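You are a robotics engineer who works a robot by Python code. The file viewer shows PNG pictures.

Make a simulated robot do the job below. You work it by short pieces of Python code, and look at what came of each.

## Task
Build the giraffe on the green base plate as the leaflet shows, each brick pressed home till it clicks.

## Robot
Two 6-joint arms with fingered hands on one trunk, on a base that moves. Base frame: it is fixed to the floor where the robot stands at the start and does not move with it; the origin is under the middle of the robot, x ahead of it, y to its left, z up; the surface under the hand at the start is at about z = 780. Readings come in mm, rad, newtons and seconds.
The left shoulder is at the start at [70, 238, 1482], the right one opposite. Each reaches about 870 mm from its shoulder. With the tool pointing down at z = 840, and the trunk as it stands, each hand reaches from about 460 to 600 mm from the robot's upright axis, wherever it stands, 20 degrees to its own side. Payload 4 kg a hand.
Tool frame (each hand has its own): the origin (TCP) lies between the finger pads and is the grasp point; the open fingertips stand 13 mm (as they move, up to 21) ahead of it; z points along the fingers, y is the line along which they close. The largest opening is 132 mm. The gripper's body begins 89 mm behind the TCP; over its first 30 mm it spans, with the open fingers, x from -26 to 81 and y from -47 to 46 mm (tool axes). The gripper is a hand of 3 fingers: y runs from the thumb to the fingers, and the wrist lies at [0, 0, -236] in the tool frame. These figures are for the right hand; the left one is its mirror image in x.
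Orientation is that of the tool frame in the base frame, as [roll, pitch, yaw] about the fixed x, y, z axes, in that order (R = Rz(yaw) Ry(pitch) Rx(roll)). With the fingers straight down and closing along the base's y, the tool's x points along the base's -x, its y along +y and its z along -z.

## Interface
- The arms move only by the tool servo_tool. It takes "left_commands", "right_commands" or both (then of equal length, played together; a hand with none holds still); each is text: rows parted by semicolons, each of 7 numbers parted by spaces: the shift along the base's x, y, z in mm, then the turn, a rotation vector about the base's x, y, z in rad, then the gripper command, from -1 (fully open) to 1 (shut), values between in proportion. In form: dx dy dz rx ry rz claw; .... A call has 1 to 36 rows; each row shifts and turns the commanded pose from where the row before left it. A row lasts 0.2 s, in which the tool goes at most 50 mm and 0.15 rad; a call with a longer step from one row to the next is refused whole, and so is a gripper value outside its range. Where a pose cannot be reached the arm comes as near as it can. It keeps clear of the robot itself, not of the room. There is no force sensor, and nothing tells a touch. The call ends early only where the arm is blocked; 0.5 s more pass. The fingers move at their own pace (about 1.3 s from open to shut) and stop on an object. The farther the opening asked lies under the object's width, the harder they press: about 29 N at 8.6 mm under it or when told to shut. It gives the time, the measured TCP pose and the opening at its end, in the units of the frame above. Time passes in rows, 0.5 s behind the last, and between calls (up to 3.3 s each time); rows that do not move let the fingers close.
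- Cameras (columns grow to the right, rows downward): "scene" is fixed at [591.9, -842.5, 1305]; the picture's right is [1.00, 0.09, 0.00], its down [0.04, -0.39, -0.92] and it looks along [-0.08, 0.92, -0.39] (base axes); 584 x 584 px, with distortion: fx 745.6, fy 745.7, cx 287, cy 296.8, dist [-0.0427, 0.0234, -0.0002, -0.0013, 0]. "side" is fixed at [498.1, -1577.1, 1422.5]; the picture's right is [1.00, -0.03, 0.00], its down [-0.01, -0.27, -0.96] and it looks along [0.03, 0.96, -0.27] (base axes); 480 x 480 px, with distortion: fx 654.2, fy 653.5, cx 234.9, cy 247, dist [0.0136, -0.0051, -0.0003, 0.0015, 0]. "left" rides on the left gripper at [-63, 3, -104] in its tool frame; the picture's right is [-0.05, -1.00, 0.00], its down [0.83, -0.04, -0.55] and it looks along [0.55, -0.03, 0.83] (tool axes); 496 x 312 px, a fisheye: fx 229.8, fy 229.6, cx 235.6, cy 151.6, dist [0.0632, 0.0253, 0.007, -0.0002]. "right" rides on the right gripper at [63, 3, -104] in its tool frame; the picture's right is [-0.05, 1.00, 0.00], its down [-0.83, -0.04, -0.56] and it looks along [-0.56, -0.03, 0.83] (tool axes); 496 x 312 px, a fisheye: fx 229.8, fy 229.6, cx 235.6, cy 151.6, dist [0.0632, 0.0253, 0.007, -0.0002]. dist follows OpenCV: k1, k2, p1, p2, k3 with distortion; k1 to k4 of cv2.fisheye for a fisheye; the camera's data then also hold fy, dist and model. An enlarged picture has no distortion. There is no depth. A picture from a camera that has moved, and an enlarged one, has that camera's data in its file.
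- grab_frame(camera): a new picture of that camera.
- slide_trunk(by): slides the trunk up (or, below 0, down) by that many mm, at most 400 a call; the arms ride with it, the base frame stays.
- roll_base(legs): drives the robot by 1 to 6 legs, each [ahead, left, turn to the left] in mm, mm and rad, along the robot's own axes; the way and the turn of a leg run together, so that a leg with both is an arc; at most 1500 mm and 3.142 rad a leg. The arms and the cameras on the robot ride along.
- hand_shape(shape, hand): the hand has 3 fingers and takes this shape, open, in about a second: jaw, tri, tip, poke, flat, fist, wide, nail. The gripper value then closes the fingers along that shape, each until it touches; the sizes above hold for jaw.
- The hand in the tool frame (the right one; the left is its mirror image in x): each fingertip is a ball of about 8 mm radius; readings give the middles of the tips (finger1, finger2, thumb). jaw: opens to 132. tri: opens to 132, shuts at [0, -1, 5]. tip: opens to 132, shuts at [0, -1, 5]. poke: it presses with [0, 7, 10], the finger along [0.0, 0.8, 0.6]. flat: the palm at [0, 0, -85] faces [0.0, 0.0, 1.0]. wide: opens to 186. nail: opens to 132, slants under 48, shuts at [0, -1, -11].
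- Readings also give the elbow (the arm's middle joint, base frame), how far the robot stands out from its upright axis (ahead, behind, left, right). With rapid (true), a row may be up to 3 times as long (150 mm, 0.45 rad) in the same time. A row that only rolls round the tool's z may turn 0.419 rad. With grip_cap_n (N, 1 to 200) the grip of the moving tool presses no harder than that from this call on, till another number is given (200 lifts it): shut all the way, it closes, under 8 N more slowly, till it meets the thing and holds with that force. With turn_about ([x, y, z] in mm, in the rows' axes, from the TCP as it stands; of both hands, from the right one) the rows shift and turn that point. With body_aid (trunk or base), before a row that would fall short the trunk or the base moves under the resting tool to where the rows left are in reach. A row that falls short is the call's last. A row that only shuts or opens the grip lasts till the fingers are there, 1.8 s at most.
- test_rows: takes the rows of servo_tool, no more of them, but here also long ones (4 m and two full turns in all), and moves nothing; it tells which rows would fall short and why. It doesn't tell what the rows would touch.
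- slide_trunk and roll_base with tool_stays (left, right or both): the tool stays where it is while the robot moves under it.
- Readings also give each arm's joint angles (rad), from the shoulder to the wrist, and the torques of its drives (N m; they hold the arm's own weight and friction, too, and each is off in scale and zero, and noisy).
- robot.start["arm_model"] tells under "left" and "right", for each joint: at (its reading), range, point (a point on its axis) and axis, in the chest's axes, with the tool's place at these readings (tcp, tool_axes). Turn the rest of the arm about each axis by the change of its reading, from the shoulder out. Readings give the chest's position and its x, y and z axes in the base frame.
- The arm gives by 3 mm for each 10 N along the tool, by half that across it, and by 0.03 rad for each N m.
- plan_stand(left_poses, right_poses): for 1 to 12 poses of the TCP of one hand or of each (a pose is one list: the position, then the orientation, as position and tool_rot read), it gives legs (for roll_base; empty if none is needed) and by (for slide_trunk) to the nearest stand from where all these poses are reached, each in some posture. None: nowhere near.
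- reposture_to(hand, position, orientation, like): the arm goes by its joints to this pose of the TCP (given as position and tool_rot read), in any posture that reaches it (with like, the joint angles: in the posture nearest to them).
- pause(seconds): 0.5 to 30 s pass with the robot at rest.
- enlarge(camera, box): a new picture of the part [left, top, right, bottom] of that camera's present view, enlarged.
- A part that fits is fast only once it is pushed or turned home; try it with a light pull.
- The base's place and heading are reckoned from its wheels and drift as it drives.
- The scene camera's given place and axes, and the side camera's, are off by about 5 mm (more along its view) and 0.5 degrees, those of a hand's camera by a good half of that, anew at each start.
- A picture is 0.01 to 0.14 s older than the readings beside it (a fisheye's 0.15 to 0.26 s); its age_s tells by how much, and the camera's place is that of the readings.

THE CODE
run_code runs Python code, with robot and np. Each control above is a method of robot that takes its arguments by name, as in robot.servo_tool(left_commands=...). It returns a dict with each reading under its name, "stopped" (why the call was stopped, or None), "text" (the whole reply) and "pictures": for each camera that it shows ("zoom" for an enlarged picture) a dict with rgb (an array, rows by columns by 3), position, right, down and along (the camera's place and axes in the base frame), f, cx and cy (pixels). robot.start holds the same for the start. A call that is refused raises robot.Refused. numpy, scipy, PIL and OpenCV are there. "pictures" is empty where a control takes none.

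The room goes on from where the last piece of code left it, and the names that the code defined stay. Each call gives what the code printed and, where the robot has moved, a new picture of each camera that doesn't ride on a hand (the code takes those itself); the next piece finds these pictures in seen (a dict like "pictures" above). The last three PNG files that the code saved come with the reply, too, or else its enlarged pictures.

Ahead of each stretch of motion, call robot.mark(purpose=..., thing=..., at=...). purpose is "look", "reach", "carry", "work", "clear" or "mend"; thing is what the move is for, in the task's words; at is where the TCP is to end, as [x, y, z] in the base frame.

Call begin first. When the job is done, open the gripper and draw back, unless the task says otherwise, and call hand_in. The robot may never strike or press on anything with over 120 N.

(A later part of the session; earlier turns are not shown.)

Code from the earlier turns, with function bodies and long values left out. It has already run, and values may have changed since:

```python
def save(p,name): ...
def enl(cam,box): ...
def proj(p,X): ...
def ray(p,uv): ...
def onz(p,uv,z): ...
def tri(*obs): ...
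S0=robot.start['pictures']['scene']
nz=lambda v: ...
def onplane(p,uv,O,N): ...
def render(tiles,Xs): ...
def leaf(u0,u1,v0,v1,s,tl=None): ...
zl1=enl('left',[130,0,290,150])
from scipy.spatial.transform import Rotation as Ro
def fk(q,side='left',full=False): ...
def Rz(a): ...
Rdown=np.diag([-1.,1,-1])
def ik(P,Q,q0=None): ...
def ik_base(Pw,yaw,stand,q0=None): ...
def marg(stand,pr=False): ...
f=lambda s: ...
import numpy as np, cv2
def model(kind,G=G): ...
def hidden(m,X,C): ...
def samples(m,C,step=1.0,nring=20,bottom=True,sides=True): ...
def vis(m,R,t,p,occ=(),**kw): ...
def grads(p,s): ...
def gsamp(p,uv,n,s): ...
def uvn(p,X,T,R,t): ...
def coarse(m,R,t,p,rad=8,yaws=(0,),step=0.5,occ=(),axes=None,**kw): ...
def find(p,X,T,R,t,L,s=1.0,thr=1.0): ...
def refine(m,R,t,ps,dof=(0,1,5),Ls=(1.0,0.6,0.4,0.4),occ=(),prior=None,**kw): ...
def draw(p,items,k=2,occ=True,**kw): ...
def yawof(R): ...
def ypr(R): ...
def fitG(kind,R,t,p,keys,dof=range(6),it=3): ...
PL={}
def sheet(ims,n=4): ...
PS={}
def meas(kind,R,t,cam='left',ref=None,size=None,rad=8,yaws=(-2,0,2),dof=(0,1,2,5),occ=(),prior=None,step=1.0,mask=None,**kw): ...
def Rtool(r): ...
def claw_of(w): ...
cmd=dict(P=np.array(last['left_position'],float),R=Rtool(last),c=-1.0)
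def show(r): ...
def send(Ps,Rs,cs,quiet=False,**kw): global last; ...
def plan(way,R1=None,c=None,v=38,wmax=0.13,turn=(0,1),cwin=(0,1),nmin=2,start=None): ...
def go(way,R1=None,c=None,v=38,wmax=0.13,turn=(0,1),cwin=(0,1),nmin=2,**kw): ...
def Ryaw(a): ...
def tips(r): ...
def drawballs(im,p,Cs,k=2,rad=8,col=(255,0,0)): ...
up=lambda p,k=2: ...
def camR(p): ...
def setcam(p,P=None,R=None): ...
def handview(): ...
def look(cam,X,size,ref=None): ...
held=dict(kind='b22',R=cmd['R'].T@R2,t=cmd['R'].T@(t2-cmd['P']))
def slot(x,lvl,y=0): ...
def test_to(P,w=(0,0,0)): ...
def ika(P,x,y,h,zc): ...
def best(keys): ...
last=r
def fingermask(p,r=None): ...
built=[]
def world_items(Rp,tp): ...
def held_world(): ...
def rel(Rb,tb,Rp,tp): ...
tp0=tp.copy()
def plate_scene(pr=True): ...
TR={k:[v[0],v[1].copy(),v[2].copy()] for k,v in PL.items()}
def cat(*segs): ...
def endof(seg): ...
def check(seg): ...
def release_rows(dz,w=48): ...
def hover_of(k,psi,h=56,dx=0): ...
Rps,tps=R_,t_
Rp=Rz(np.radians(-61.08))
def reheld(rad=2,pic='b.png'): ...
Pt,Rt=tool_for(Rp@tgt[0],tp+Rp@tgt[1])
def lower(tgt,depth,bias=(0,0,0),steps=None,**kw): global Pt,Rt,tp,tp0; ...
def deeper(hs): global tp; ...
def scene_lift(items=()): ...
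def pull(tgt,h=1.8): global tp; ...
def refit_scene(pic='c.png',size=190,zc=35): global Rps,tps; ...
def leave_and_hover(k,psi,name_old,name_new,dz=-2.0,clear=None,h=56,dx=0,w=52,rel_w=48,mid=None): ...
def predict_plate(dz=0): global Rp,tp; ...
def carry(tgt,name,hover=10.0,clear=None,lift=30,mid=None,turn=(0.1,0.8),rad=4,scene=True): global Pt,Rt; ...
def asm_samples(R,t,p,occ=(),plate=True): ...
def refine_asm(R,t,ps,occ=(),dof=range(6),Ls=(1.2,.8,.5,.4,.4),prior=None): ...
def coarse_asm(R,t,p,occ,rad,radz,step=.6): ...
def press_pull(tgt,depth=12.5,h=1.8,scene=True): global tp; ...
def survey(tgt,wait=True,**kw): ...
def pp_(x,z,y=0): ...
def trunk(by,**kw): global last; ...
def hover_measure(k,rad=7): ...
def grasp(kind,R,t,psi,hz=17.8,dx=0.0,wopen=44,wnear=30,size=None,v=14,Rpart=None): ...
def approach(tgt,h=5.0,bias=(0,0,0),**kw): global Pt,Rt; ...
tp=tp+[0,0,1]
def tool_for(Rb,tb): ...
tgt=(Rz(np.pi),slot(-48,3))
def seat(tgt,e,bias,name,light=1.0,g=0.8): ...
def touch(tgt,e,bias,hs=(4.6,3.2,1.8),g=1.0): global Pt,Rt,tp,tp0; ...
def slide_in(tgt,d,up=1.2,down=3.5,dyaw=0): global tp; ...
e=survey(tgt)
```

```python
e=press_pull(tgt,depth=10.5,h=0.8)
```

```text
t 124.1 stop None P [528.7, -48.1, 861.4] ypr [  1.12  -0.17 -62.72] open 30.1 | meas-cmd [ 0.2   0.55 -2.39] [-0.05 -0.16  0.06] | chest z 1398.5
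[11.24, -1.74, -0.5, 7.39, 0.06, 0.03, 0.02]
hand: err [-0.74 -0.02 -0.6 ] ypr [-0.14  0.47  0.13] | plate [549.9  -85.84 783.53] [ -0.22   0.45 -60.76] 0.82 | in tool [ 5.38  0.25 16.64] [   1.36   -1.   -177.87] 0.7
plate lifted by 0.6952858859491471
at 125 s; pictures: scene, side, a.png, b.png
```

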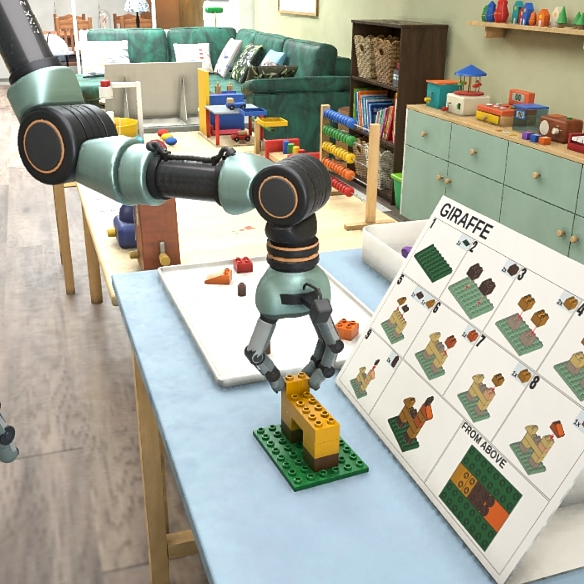

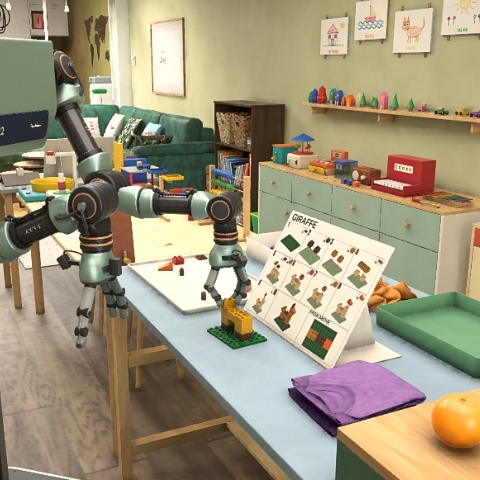

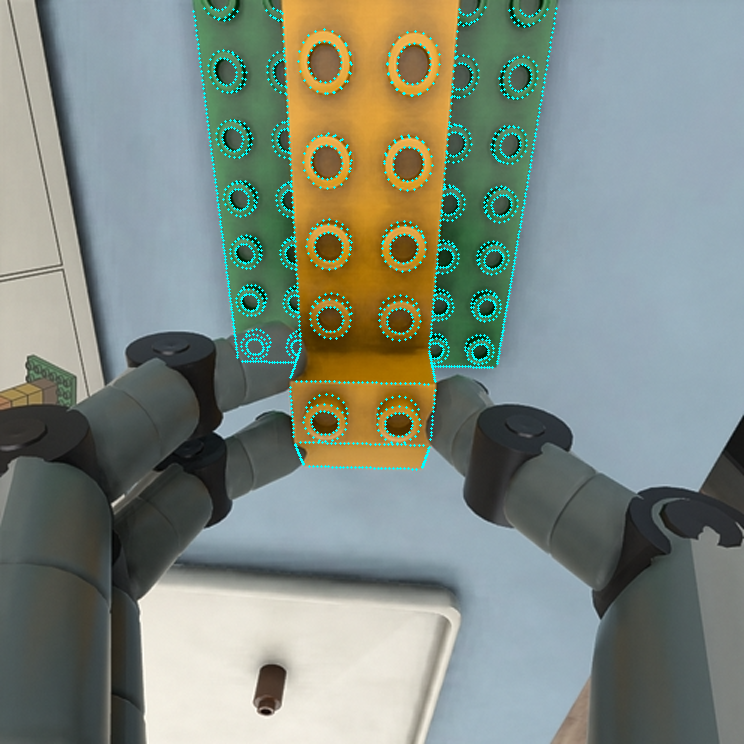

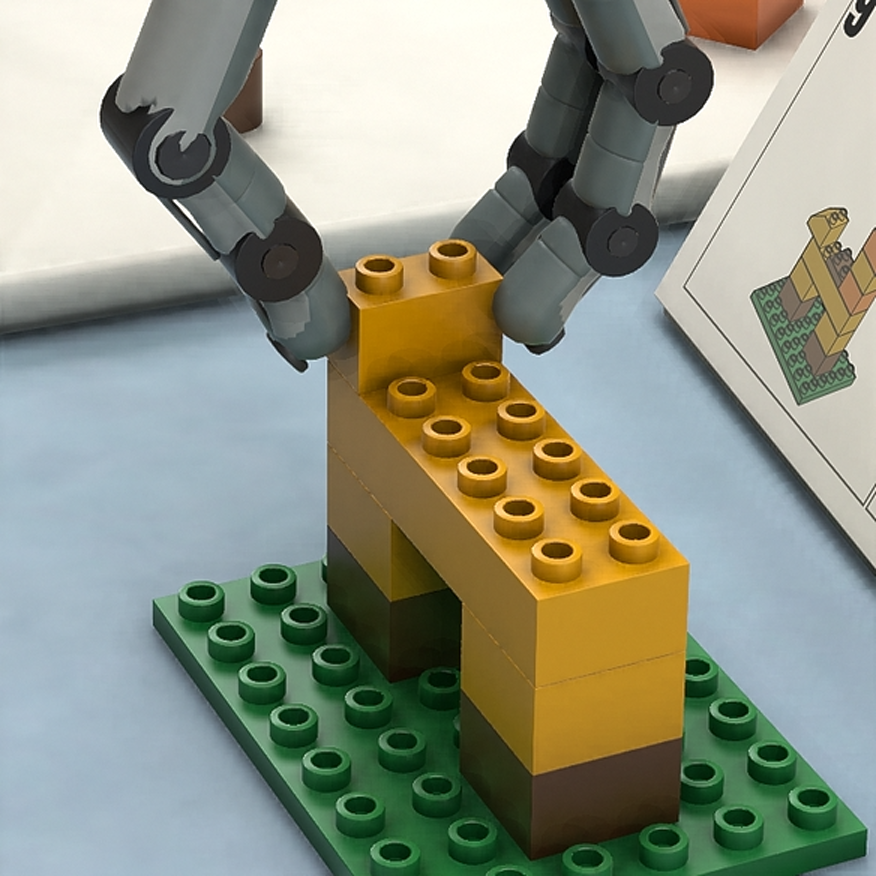

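```python
def scene_lift(tgt=None,pic=None):
    ps=look('scene',tps+Rps@[0,0,40],190,S0); occ=[] if tgt is None else [(model(held['kind']),Rps@tgt[0],tps+Rps@tgt[1])]
    X,T=asm_samples(Rps,tps,ps,occ); k=np.random.RandomState(0).permutation(len(X))[:900]; X=X[k];T=T[k]; _,n=uvn(ps,X,T,Rps,tps); best=(-1,)
    o=np.array([(a,0,b) for a in np.arange(-2,2.1,.33) for b in np.arange(-1,3.6,.33)])
    for pit in np.radians([-1.5,-1,-.5,0,.5,1,1.5]):
        R=Rps@Ro.from_rotvec([0,pit,0]).as_matrix(); S=np.sqrt(np.minimum(gsamp(ps,proj(ps,(X@R.T+tps)[None]+o[:,None]),n[None],1.0),20)).mean(1)
        if S.max()>best[0]: best=(S.max(),R,tps+o[S.argmax()])
    R,t,i=refine_asm(best[1],best[2],[ps],occ,dof=(0,2,3,4,5),Ls=(.8,.5,.4))
    print('scene: plate moved',t-tps,'ypr',ypr(Rps.T@R),i,'| left end up %.2f right end up %.2f'%tuple((t+R@[x,0,0]-tps-Rps@[x,0,0])[2] for x in(-64,64)))
    if pic: save(up(ps,1.5),pic)
scene_lift(tgt)
```

```text
scene: plate moved [-0.27  0.    0.13] ypr [-0.03  0.04  0.15] {'inl': 0.82} | left end up 0.17 right end up 0.09
at 125 s; pictures: 448_zoom.png
```

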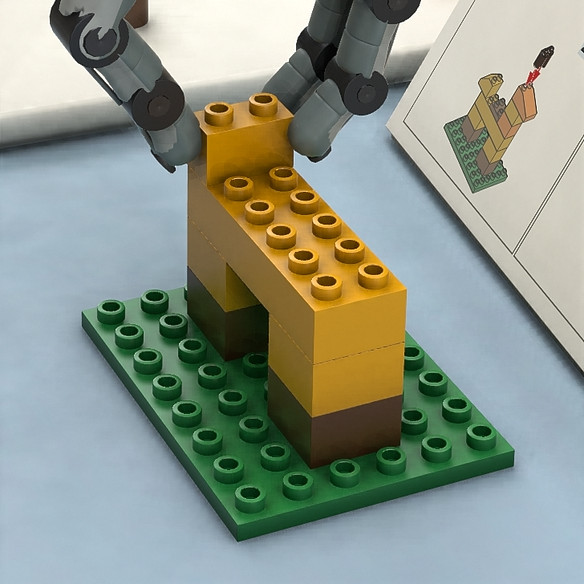

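```python
r=send([cmd['P']+[0,0,1.3]],[cmd['R']],[1]); tp=tp+[0,0,1]; e=survey(tgt,scene=False); scene_lift(tgt,'b.png')
```

```text
t 125.1 stop None P [527.7, -48.5, 862.9] ypr [  1.01  -0.23 -62.49] open 29.3 | meas-cmd [-0.8   0.15 -2.19] [-0.15 -0.09  0.29] | chest z 1398.7
hand: err [-0.77 -0.05 -0.65] ypr [-0.22  0.5   0.09] | plate [549.57 -84.98 784.29] [ -0.14   1.14 -60.72] 0.81 | in tool [ 5.56  0.23 16.65] [   1.36   -1.72 -177.89] 0.7
scene: plate moved [-0.69  0.    1.78] ypr [0.02 0.7  0.13] {'inl': 0.81} | left end up 2.56 right end up 0.99
at 126 s; pictures: scene, side, a.png, b.png
```

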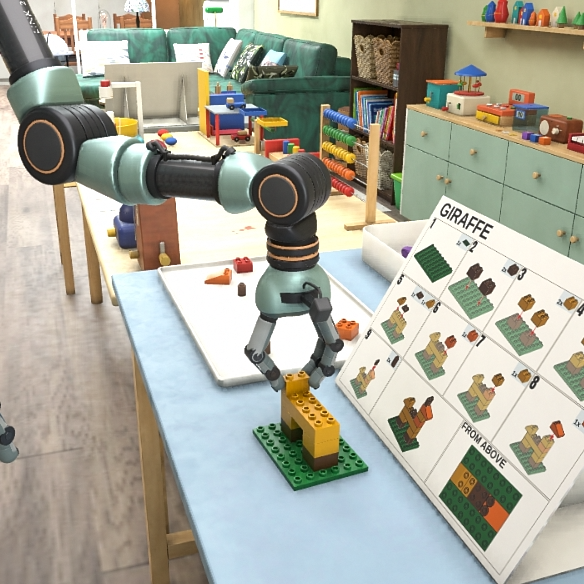

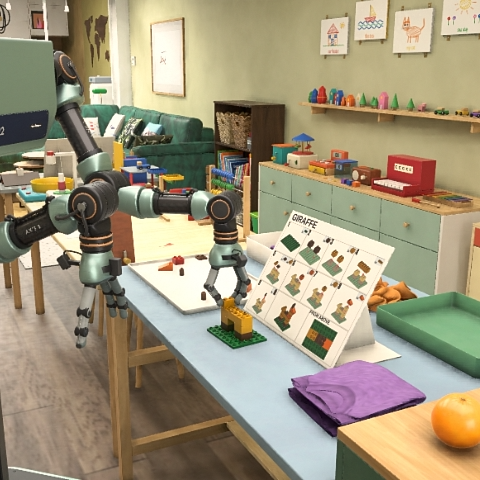

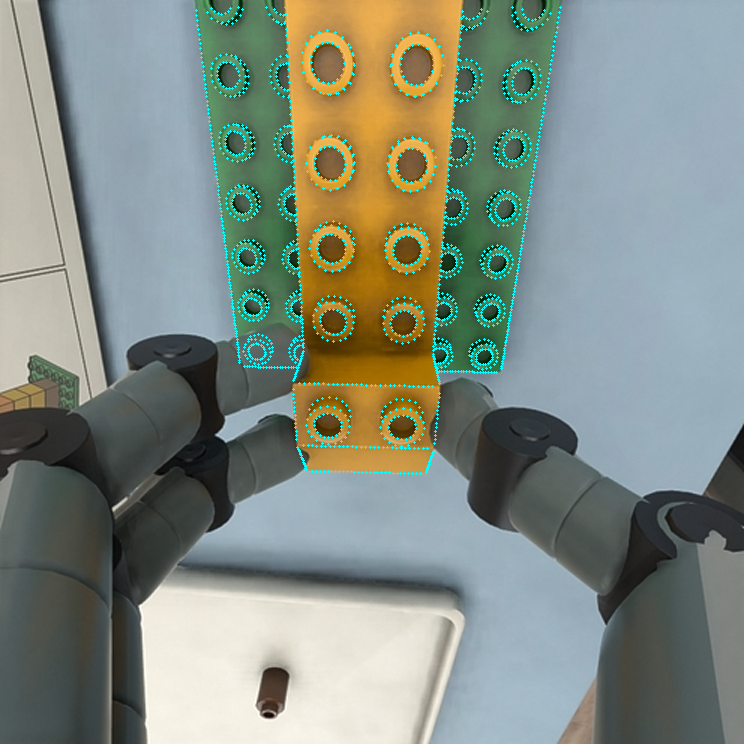

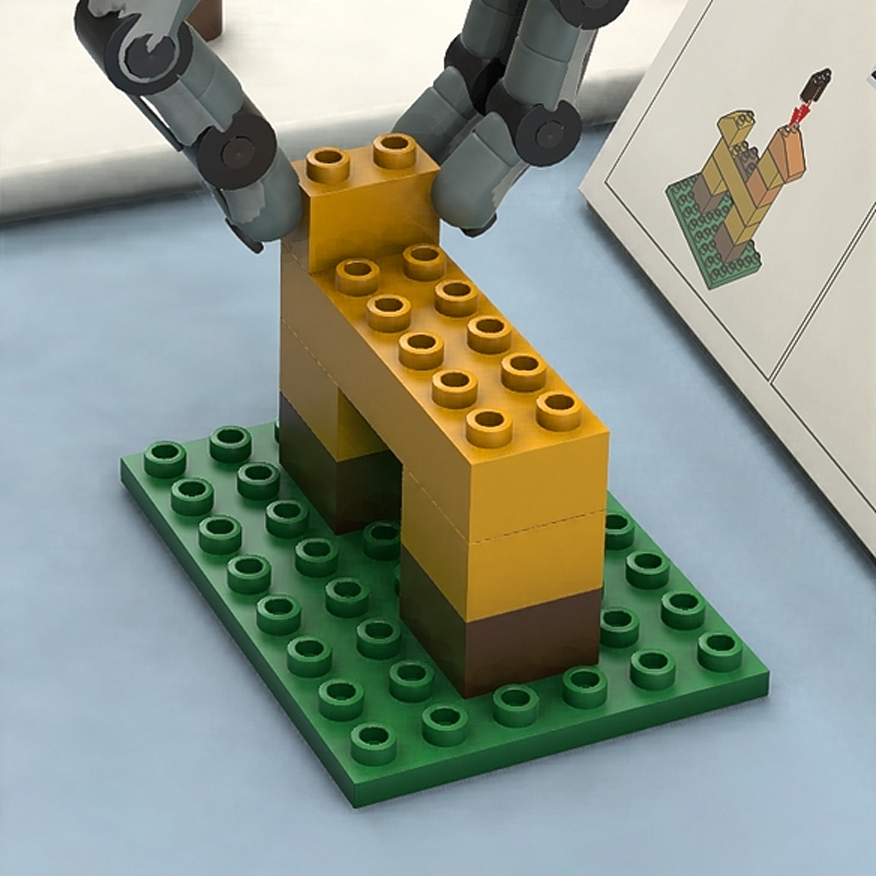

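```python
built.append(('s22',Rz(np.pi),slot(-48,3)))
p=PL['pl'][3]; kind,R,t,_=PL['pl']
uu,vv=np.meshgrid(np.arange(-70,70,.2),np.arange(60,-60,-.2))
ims=[]
for z in (0,9):
    im=render([p,zl1],t+uu[...,None]*R[:,0]+vv[...,None]*R[:,1]+[0,0,z]).copy()
    for a in range(-60,61,10):
        cv2.line(im,(int((a+70)*5),0),(int((a+70)*5),600),(0,0,255) if a else (255,0,0),1); cv2.line(im,(0,int((60-a)*5)),(700,int((60-a)*5)),(0,0,255) if a else (255,0,0),1)
    ims.append(im)
save(np.hstack(ims),'a.png')
s1=release_rows(-2.0); e=endof(s1); P0=e['P']
s2=plan([P0+[0,1,24],P0+[-12,34,46]],start=e,c=-0.3,v=24)
robot.mark(purpose='clear',thing='yellow slope (tail)',at=list(s2[0][-1])); send(*cat(s1,s2))
save(look('scene',PS['pl'][2]+[10,0,5],150,S0),'b.png'); refit_scene();
```

```text
t 128.0 stop None P [516.6, -14.4, 908.3] ypr [  1.12  -0.17 -62.6 ] open 82.1 | meas-cmd [ 0.1   0.25 -0.79] [-0.05 -0.16  0.17] | chest z 1398.7
scene plate [549.42 -79.97 774.7 ] [ -0.51  -0.12 -60.85] 0.86
    b22 [-32.     0.     6.25] dx,dz [-0.04  0.49] 0.95
    b22 [32.    0.    6.25] dx,dz [0.04 0.41] 0.92
    b22 [-32.     0.    25.45] dx,dz [-0.09  0.43] 0.91
    b22 [32.    0.   25.45] dx,dz [0.05 0.29] 0.83
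    b26 [ 0.    0.   44.65] dx,dz [0.03 0.09] 0.93
    s22 [-48.     0.    63.85] dx,dz [-0.1  0.4] 0.84
at 128 s; pictures: scene, side, a.png, b.png, c.png
```

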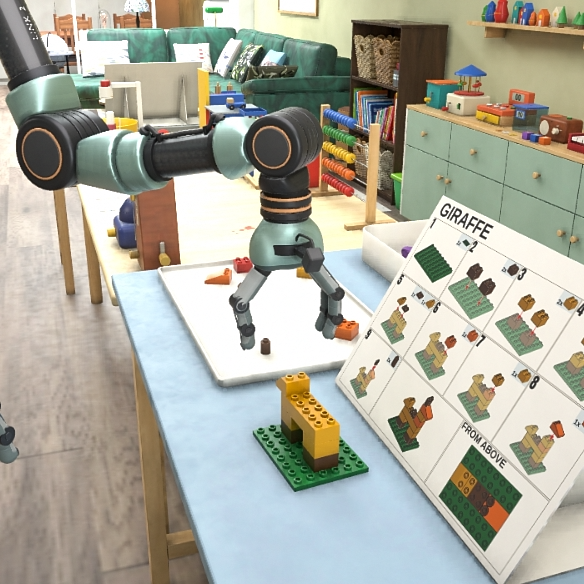

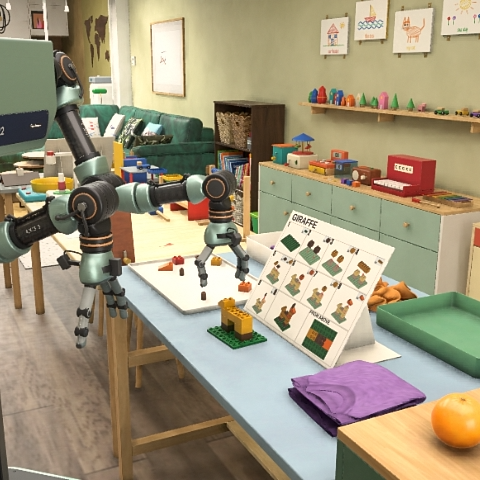

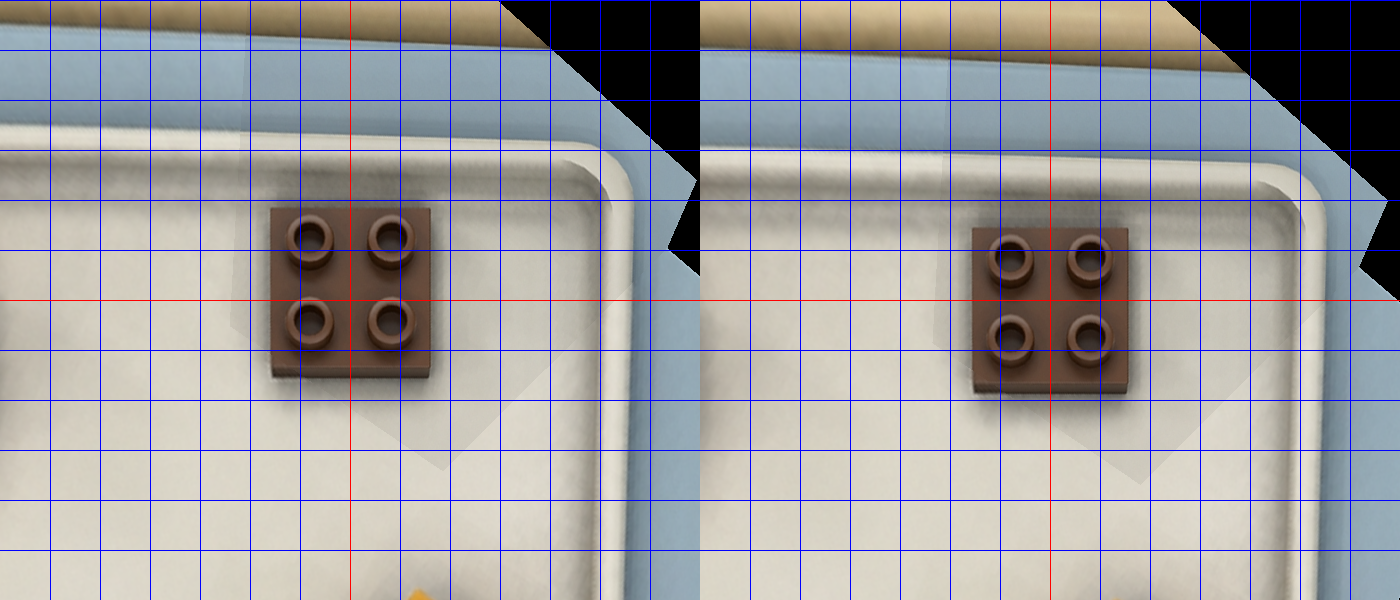

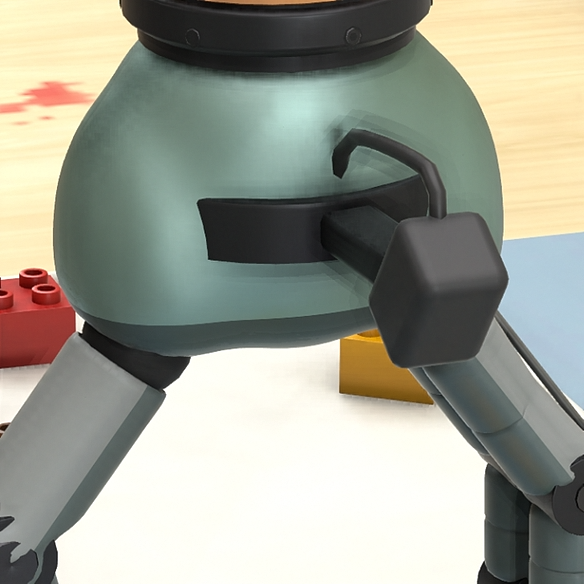

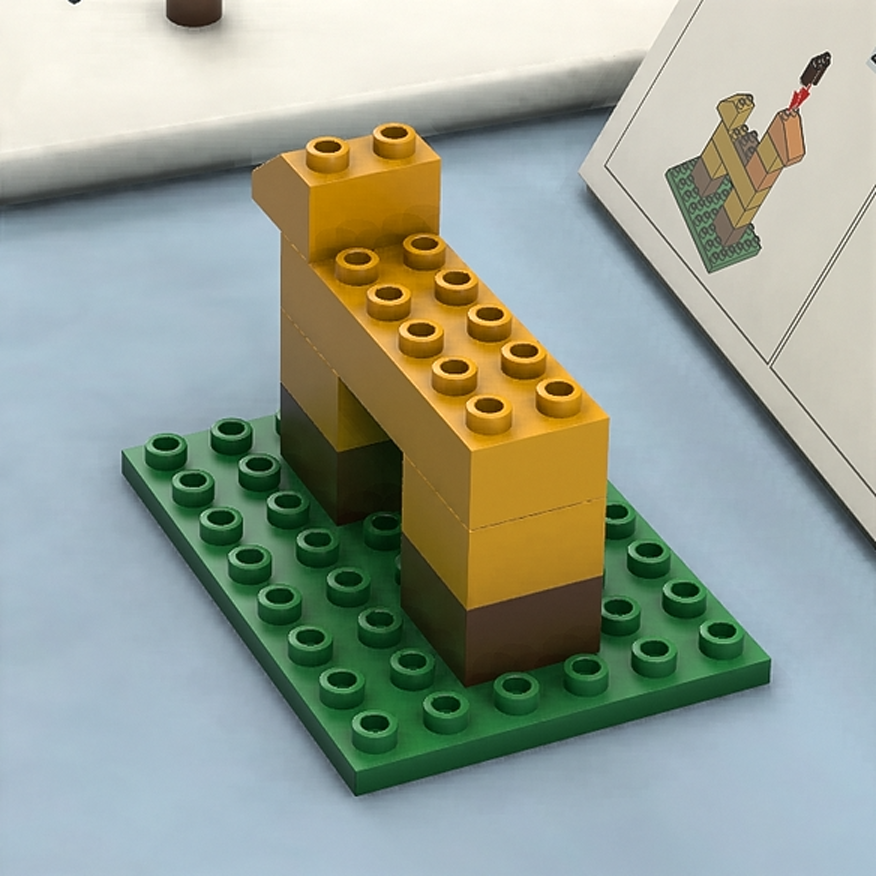

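```python
dTR=np.array([1.0,-4.2,2.0]); psi=yawof(TR['pl'][1])-np.pi/2; hv=TR['pl'][2]+dTR+[0,0,50]+Rz(psi)@[2,0,0]
robot.mark(purpose='reach',thing='thin brown 2x2 plate',at=list(hv-[0,0,40]))
r=robot.hand_shape(shape='nail',hand='left'); cmd['c']=-1.0; print(r['left_fingertips'],r['left_opening'])
P0=cmd['P']; up_=hv+[0,0,100]
s=plan([np.array([505,200,925.]),np.array([478,430,935.]),up_],Ryaw(psi),claw_of(42),cwin=(0,0.7),v=42)
if check(s):
    r=send(*s); print(r['left_fingertips'],r['left_joint angles'])
    save(look('scene',np.array(r['left_position'])+[3,12,0],170,S0),'b.png'); save(up(handview()),'c.png')
```

```text
[[-11.5, 73.2, 6.0], [11.8, 73.4, 5.7], [-0.1, -75.5, 3.7]] 130.9
t 134.1 stop None P [453.6, 565.6, 936.7] ypr [ -0.09  -0.11 -63.57] open 40.4 | meas-cmd [-1.19 -0.34 -2.3 ] [-0.14  0.03 -0.07] | chest z 1398.9
[[-11.5, 29.4, -11.0], [11.6, 28.2, -10.9], [-0.1, -29.5, -12.4]] [-0.213, 1.243, 0.0, 0.888, 1.452, -1.199, 0.084]
at 134 s; pictures: scene, side, b.png, c.png
```

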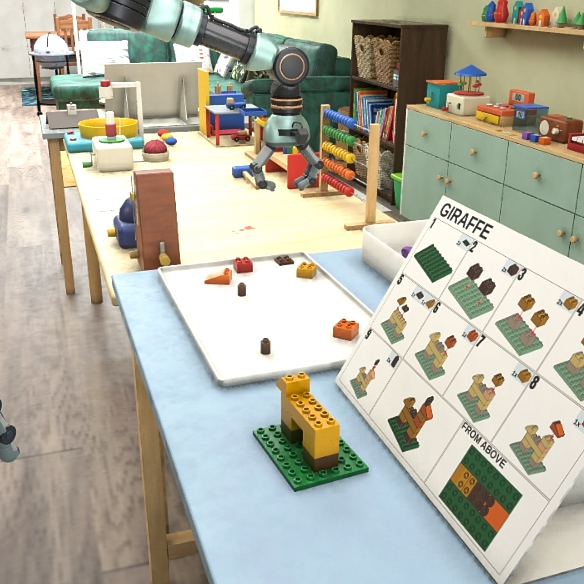

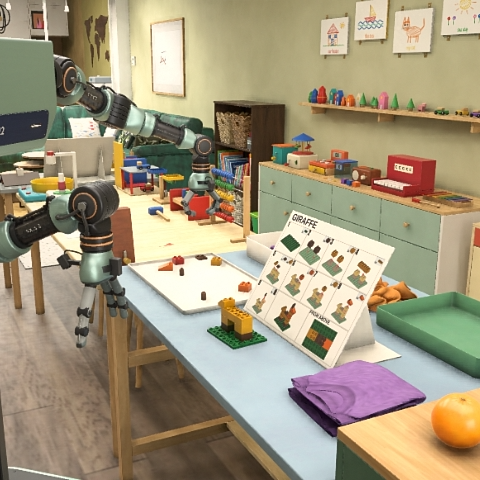

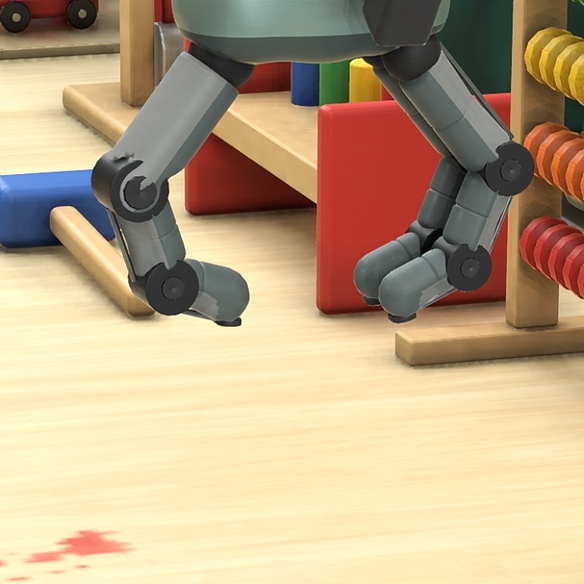

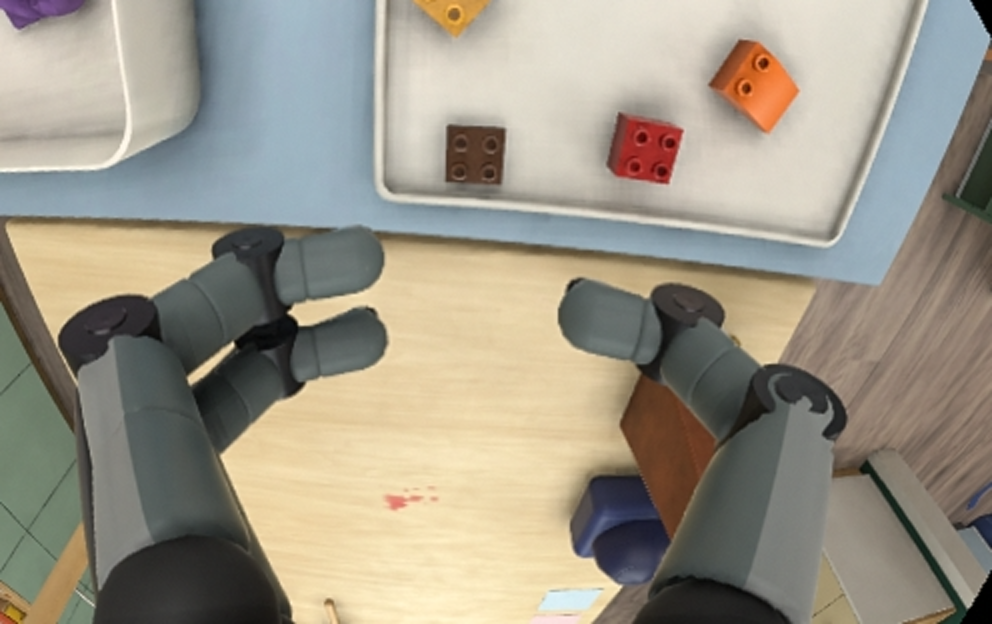

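```python
trunk(-112); R,t=hover_measure('pl')
H=handview(); p1=look('left',t+[0,0,5],150,H); save(up(p1),'b.png')
ps=look('scene',PS['pl'][2]+[8,0,25],150,S0); save(up(ps),'c.png'); print(last['left_fingertips'])
```

```text
t 136.0 stop None P [454.0, 566.0, 823.8] ypr [ -0.09  -0.11 -63.57] open 40.4 | meas-cmd [-0.79  0.06 -3.2 ] [-0.14  0.03 -0.07] | chest z 1288.1
pl [451.69 569.55 789.53] [-1.2  -2.37  2.53] [ 0.    0.   26.51] {'n': 352, 'inl': 0.75, 'med': 0.42, 'sd': array([0.02, 0.04, 0.09, 0.05])}
[[-11.5, 29.4, -11.0], [11.6, 28.2, -10.9], [-0.1, -29.5, -12.4]]
at 137 s; pictures: scene, side, a.png, b.png, c.png
```

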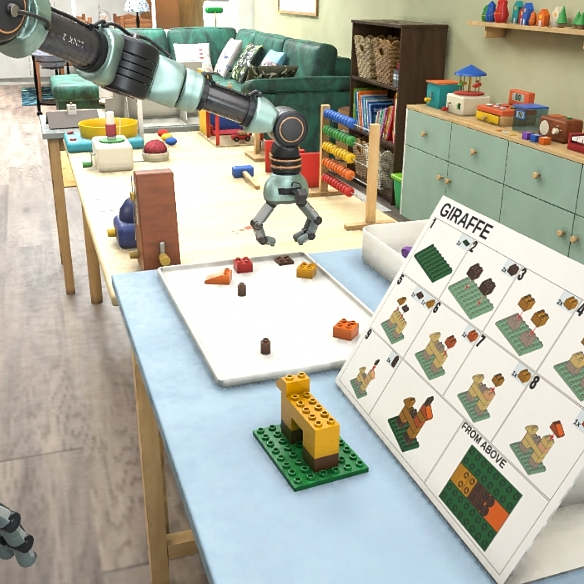

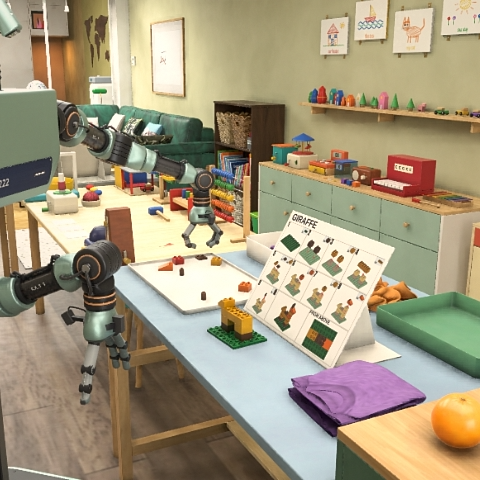

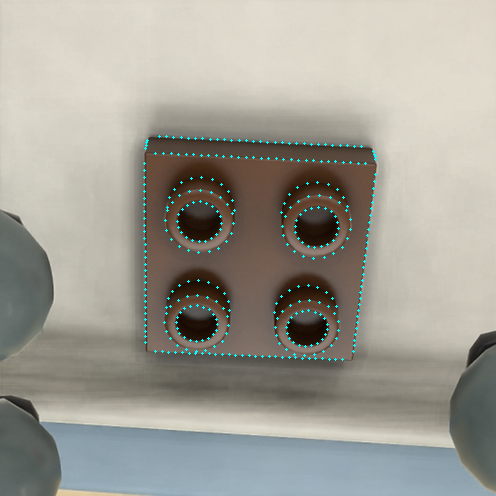

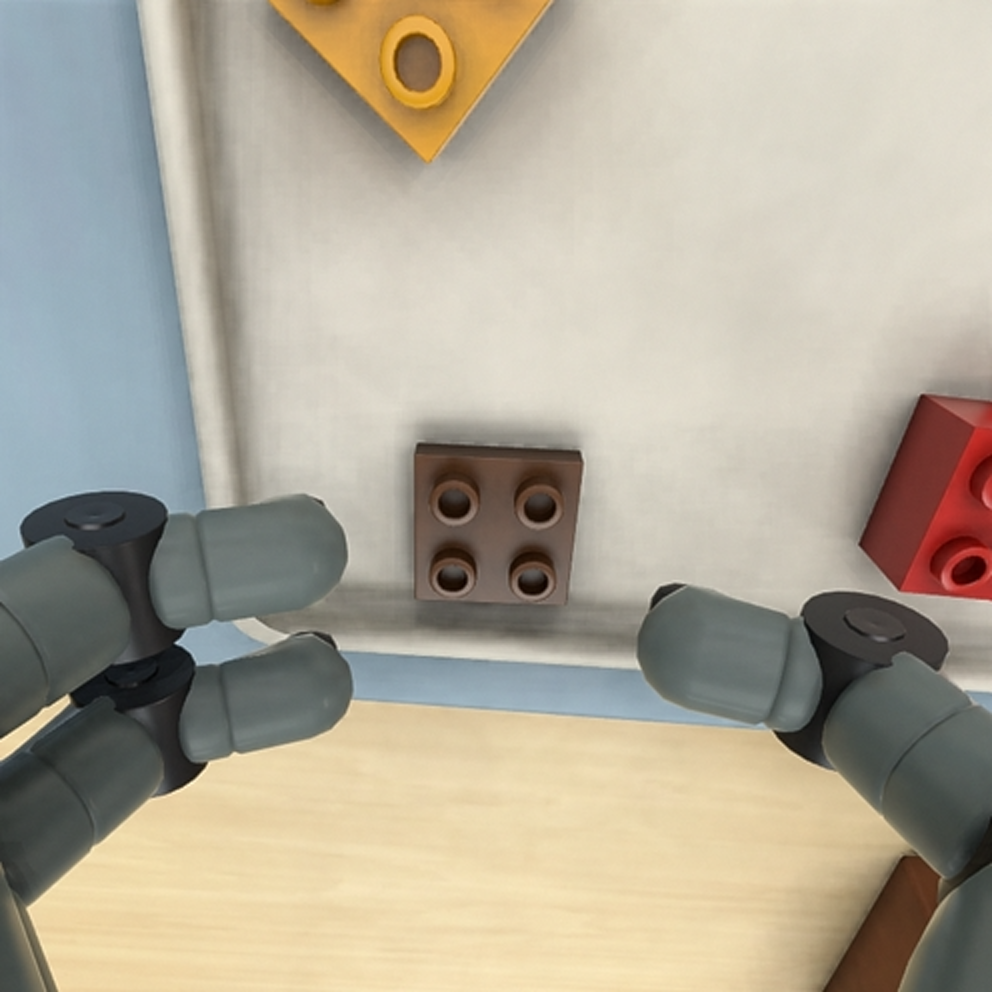

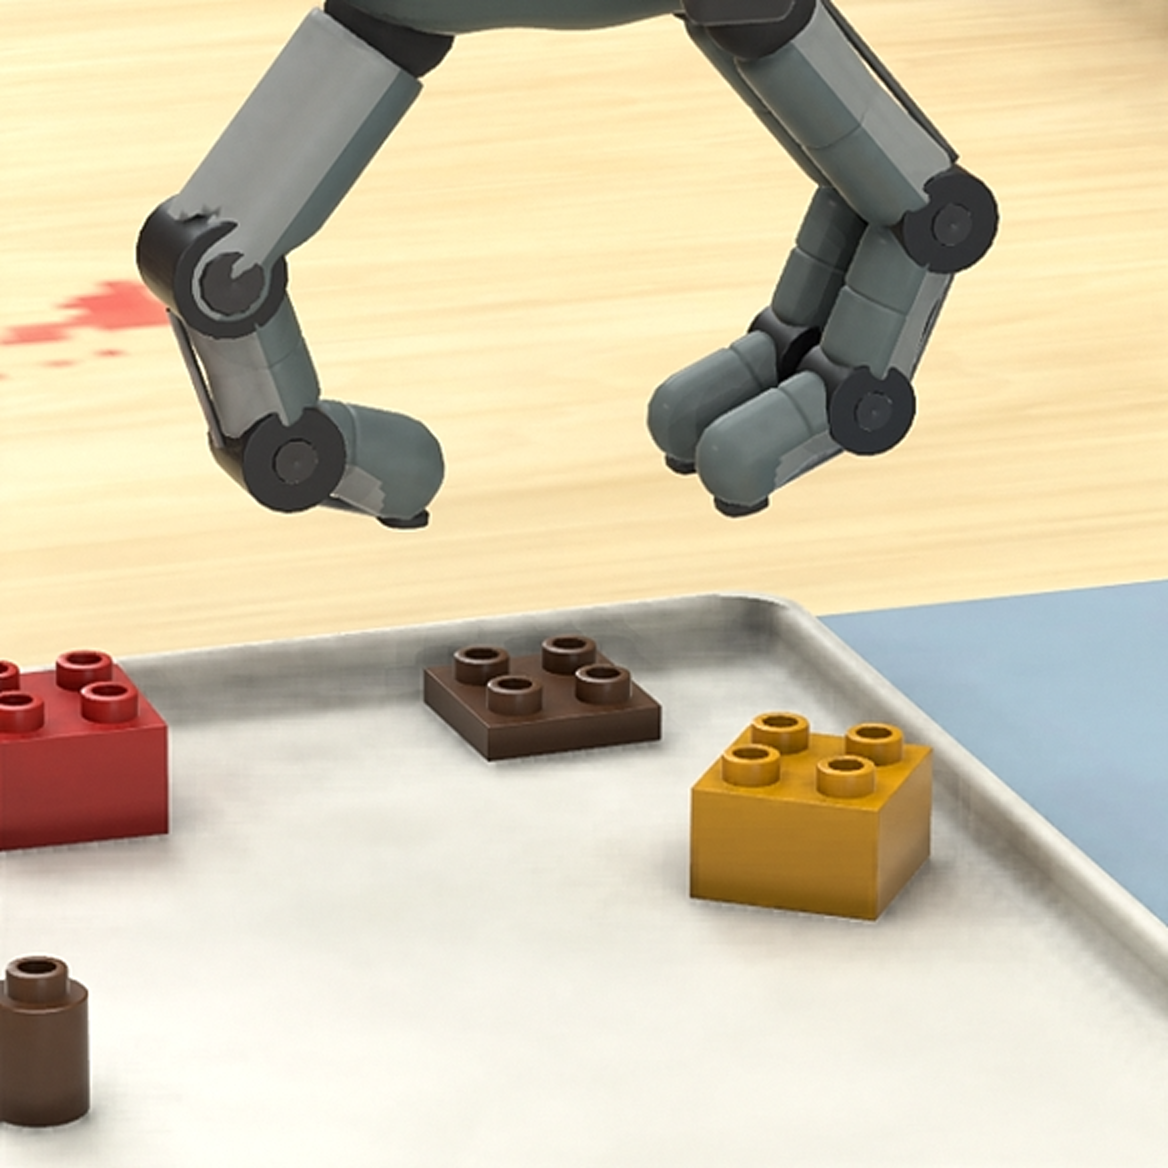

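```python
mp=model('p22'); Rs_,ts_,i=refine(mp,PS['pl'][1],PS['pl'][2],ps,dof=(0,2,5))
def recam(p,Rfrom,tfrom,Rto,tto):
    q=dict(p); A=Rto@Rfrom.T; q['position']=tto+A@(p['position']-tfrom)
    for k in('right','down','along'): q[k]=A@p[k]
    return q
Rs_=Ro.from_euler('xyz',[-0.51,-0.12,0],degrees=True).as_matrix()
Rs_=Rps@Rz(-yawof(Rps))@Rz(yawof(PS['pl'][1])); _,ts_,i=refine(mp,Rs_,ts_,ps,dof=(0,2))
ps2=recam(ps,Rs_,ts_,R,t)
totool=lambda X: cmd['R'].T@(X-cmd['P'])
for nm,a,b in [('finger knuckle',(95,519),(873,411)),('thumb knuckle',(873,626),(296,462))]:
    X,e_=tri((p1,np.array(a)/2-.25),(ps2,np.array(b)/2-.25)); print(nm,totool(X),e_)
for nm,b,x in [('finger nail bottom',(738,516),-14),('thumb nail bottom',(408,527),-2),('thumb nail tip',(429,519),-3)]:
    print(nm,totool(onplane(ps2,np.array(b)/2,cmd['P']+cmd['R']@[x,0,0],cmd['R'][:,0])))
topl=lambda X: R.T@(X-t)
for z in (6,8,10,12,14):
    print(z,'left rim: hand',topl(onz(p1,(250,328),t[2]+z)),'scene',topl(onz(ps2,(250,309),t[2]+z)),'| back rim: hand',topl(onz(p1,(98,220),t[2]+z)),'scene',topl(onz(ps2,(450,347),t[2]+z)))
```

```text
finger knuckle [-21.23  48.54 -21.01] [array([-0.9, -0.1]), array([-0.5,  0.3])]
thumb knuckle [ -9.82 -50.71 -19.51] [array([0.3, 0.3]), array([0.2, 0.4])]
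finger nail bottom [-14.    27.37  -2.39]
thumb nail bottom [ -2.   -27.98  -2.97]
thumb nail tip [ -3.   -24.56  -4.32]
6 left rim: hand [-2.89 29.9   6.  ] scene [ 6.14 36.41  6.  ] | back rim: hand [ 55.74 -16.15   6.  ] scene [ 56.99 -23.88   6.  ]
8 left rim: hand [-2.78 28.46  8.  ] scene [ 4.12 31.09  8.  ] | back rim: hand [ 54.98 -16.92   8.  ] scene [ 54.78 -28.97   8.  ]
10 left rim: hand [-2.68 27.01 10.  ] scene [ 2.11 25.76 10.  ] | back rim: hand [ 54.22 -17.68  10.  ] scene [ 52.57 -34.06  10.  ]
12 left rim: hand [-2.57 25.56 12.  ] scene [ 0.1  20.43 12.  ] | back rim: hand [ 53.47 -18.45  12.  ] scene [ 50.36 -39.16  12.  ]
14 left rim: hand [-2.46 24.11 14.  ] scene [-1.91 15.11 14.  ] | back rim: hand [ 52.71 -19.22  14.  ] scene [ 48.15 -44.25  14.  ]
at 137 s; pictures: none, as the robot has not moved
```

```python
psi=yawof(R)-np.pi/2; Rpl=Rz(psi)
g=t+[0,0,-3.0]+Rz(psi)@[1.8,0.0,0]
s=plan([g+[0,0,14],g+[0,0,4]],Ryaw(psi),v=12); s=cat(s,([g+[0,0,2],g],[Ryaw(psi)]*2,[cmd['c']]*2))
if check(s):
    r=send(*s); print(r['left_fingertips'],r['left_joint torques']); robot.pause(seconds=0.5)
    H=handview(); R2,t2,p,i=meas('p22',Rpl,t,ref=H,rad=3,size=75); print('in tool',totool(t2),ypr(Rdown@cmd['R'].T@R2),i); save(draw(p,[(mp,R2,t2)]),'a.png')
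    save(up(look('scene',PS['pl'][2]+[4,0,15],130,S0)),'b.png')
```

```text
t 138.1 stop None P [451.1, 565.8, 784.8] ypr [  0.09  -0.11 -63.63] open 40.7 | meas-cmd [-1.4  -2.14 -1.73] [-0.06 -0.13 -0.15] | chest z 1288.4
[[-11.5, 29.4, -11.0], [11.6, 28.2, -10.9], [-0.1, -29.5, -12.4]] [3.34, 16.7, -0.53, 1.24, -0.16, 0.07, -0.06]
in tool [ 2.37 -0.29 -2.11] [0. 0. 0.] {'n': 331, 'inl': 0.69, 'med': 0.42, 'sd': array([0.03, 0.04, 0.08, 0.06])}
at 139 s; pictures: scene, side, a.png, b.png
```

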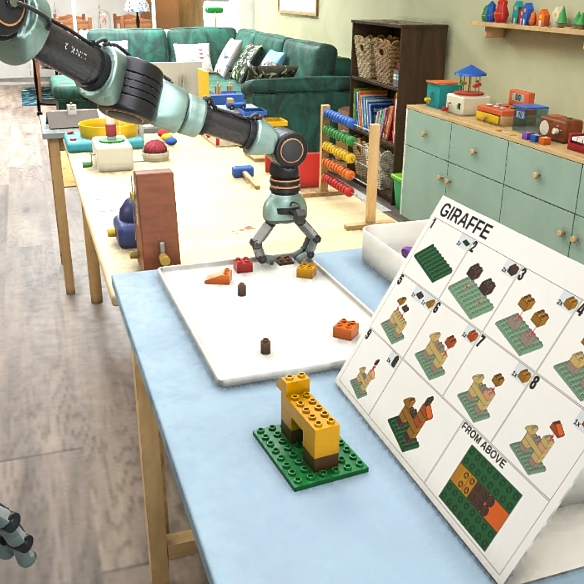

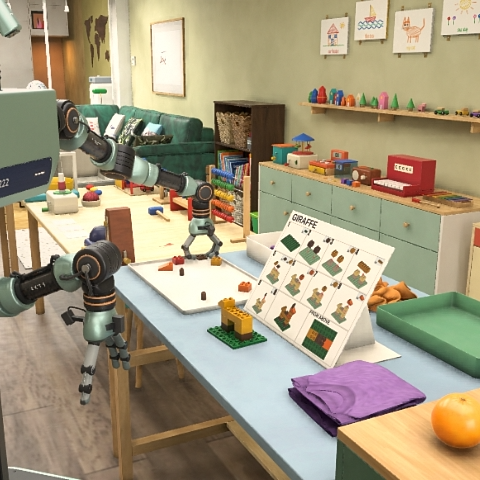

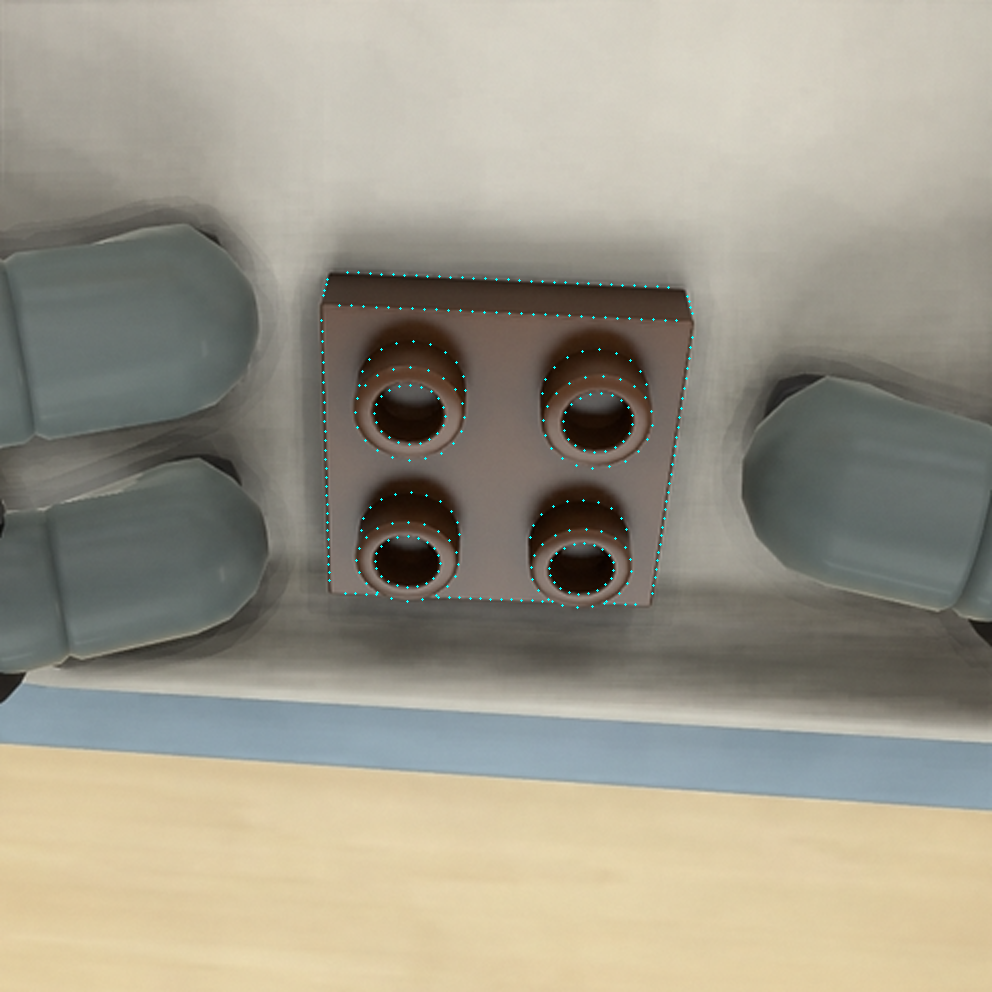

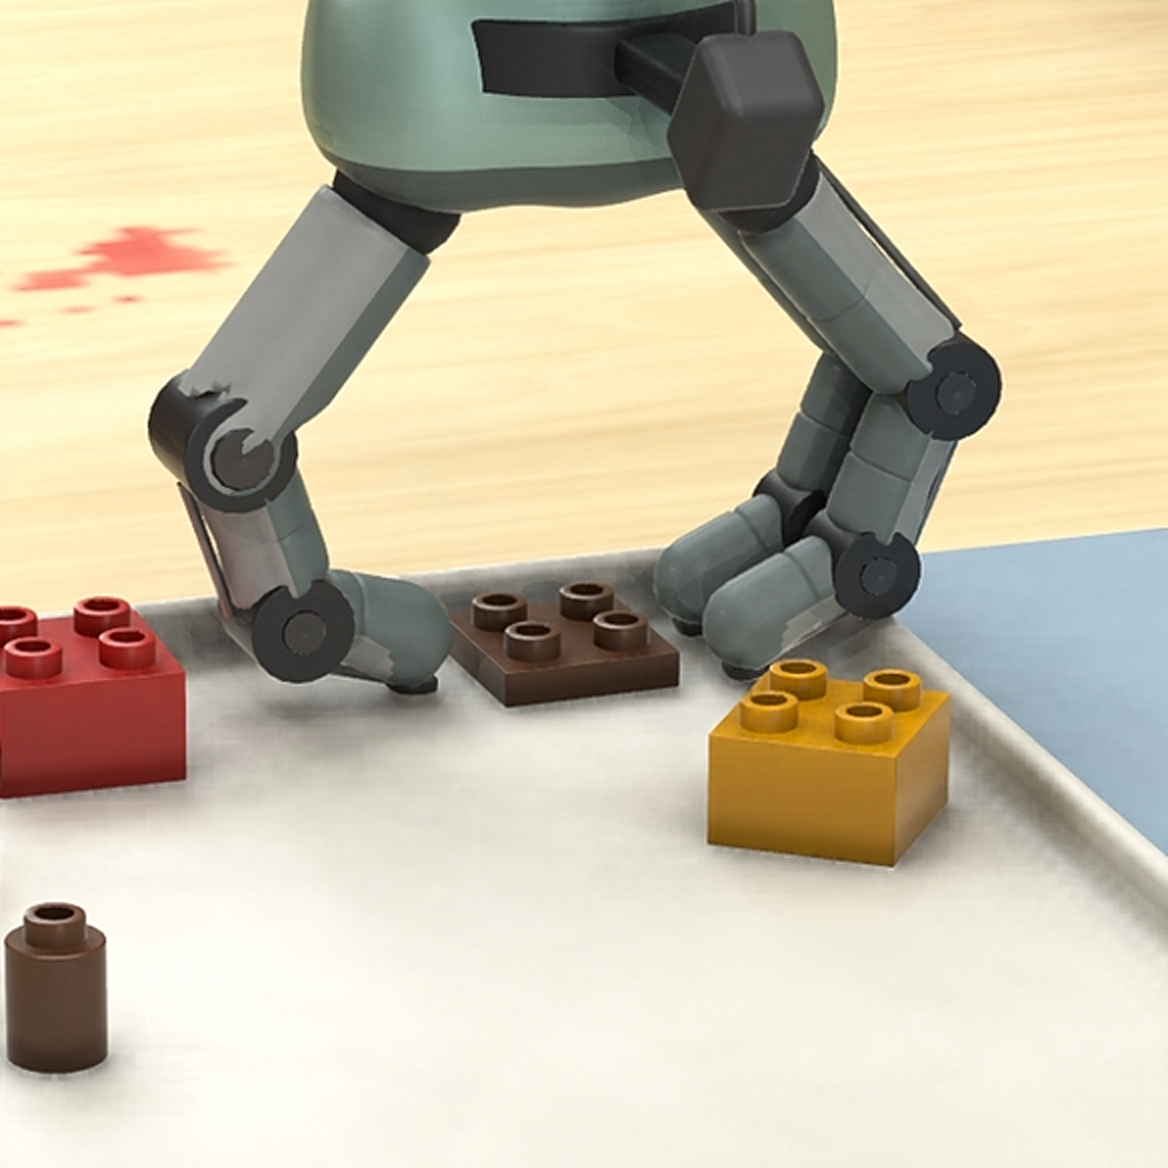

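```python
P_=cmd['P']+[0,0,-0.7]
r=send([P_,P_,P_],[cmd['R']]*3,[cmd['c'],1,1],grip_cap_n=5); print(r['left_fingertips'],r['left_joint torques'])
held.update(kind='p22',R=cmd['R'].T@R2,t=np.array([2.4,-0.4,-2.2])); robot.pause(seconds=0.5); reheld(pic='a.png')
save(up(look('scene',PS['pl'][2]+[4,0,15],130,S0)),'b.png')
```

```text
t 140.2 stop None P [451.0, 565.8, 784.5] ypr [ -0.09  -0.17 -63.57] open 26.2 | meas-cmd [-1.5  -2.14 -1.33] [-0.19  0.01 -0.09] | chest z 1288.3
[[-12.8, 19.7, -11.2], [12.1, 20.3, -10.2], [-0.6, -22.8, -11.9]] [4.02, 16.52, -0.45, 1.06, -0.04, -0.03, -0.07]
in tool [ 2.38 -1.96 -2.01] [-0.58  0.62  0.09] {'n': 327, 'inl': 0.73, 'med': 0.36, 'sd': array([0.04, 0.04, 0.07, 0.1 , 0.15, 0.09])}
at 141 s; pictures: scene, side, a.png, b.png
```

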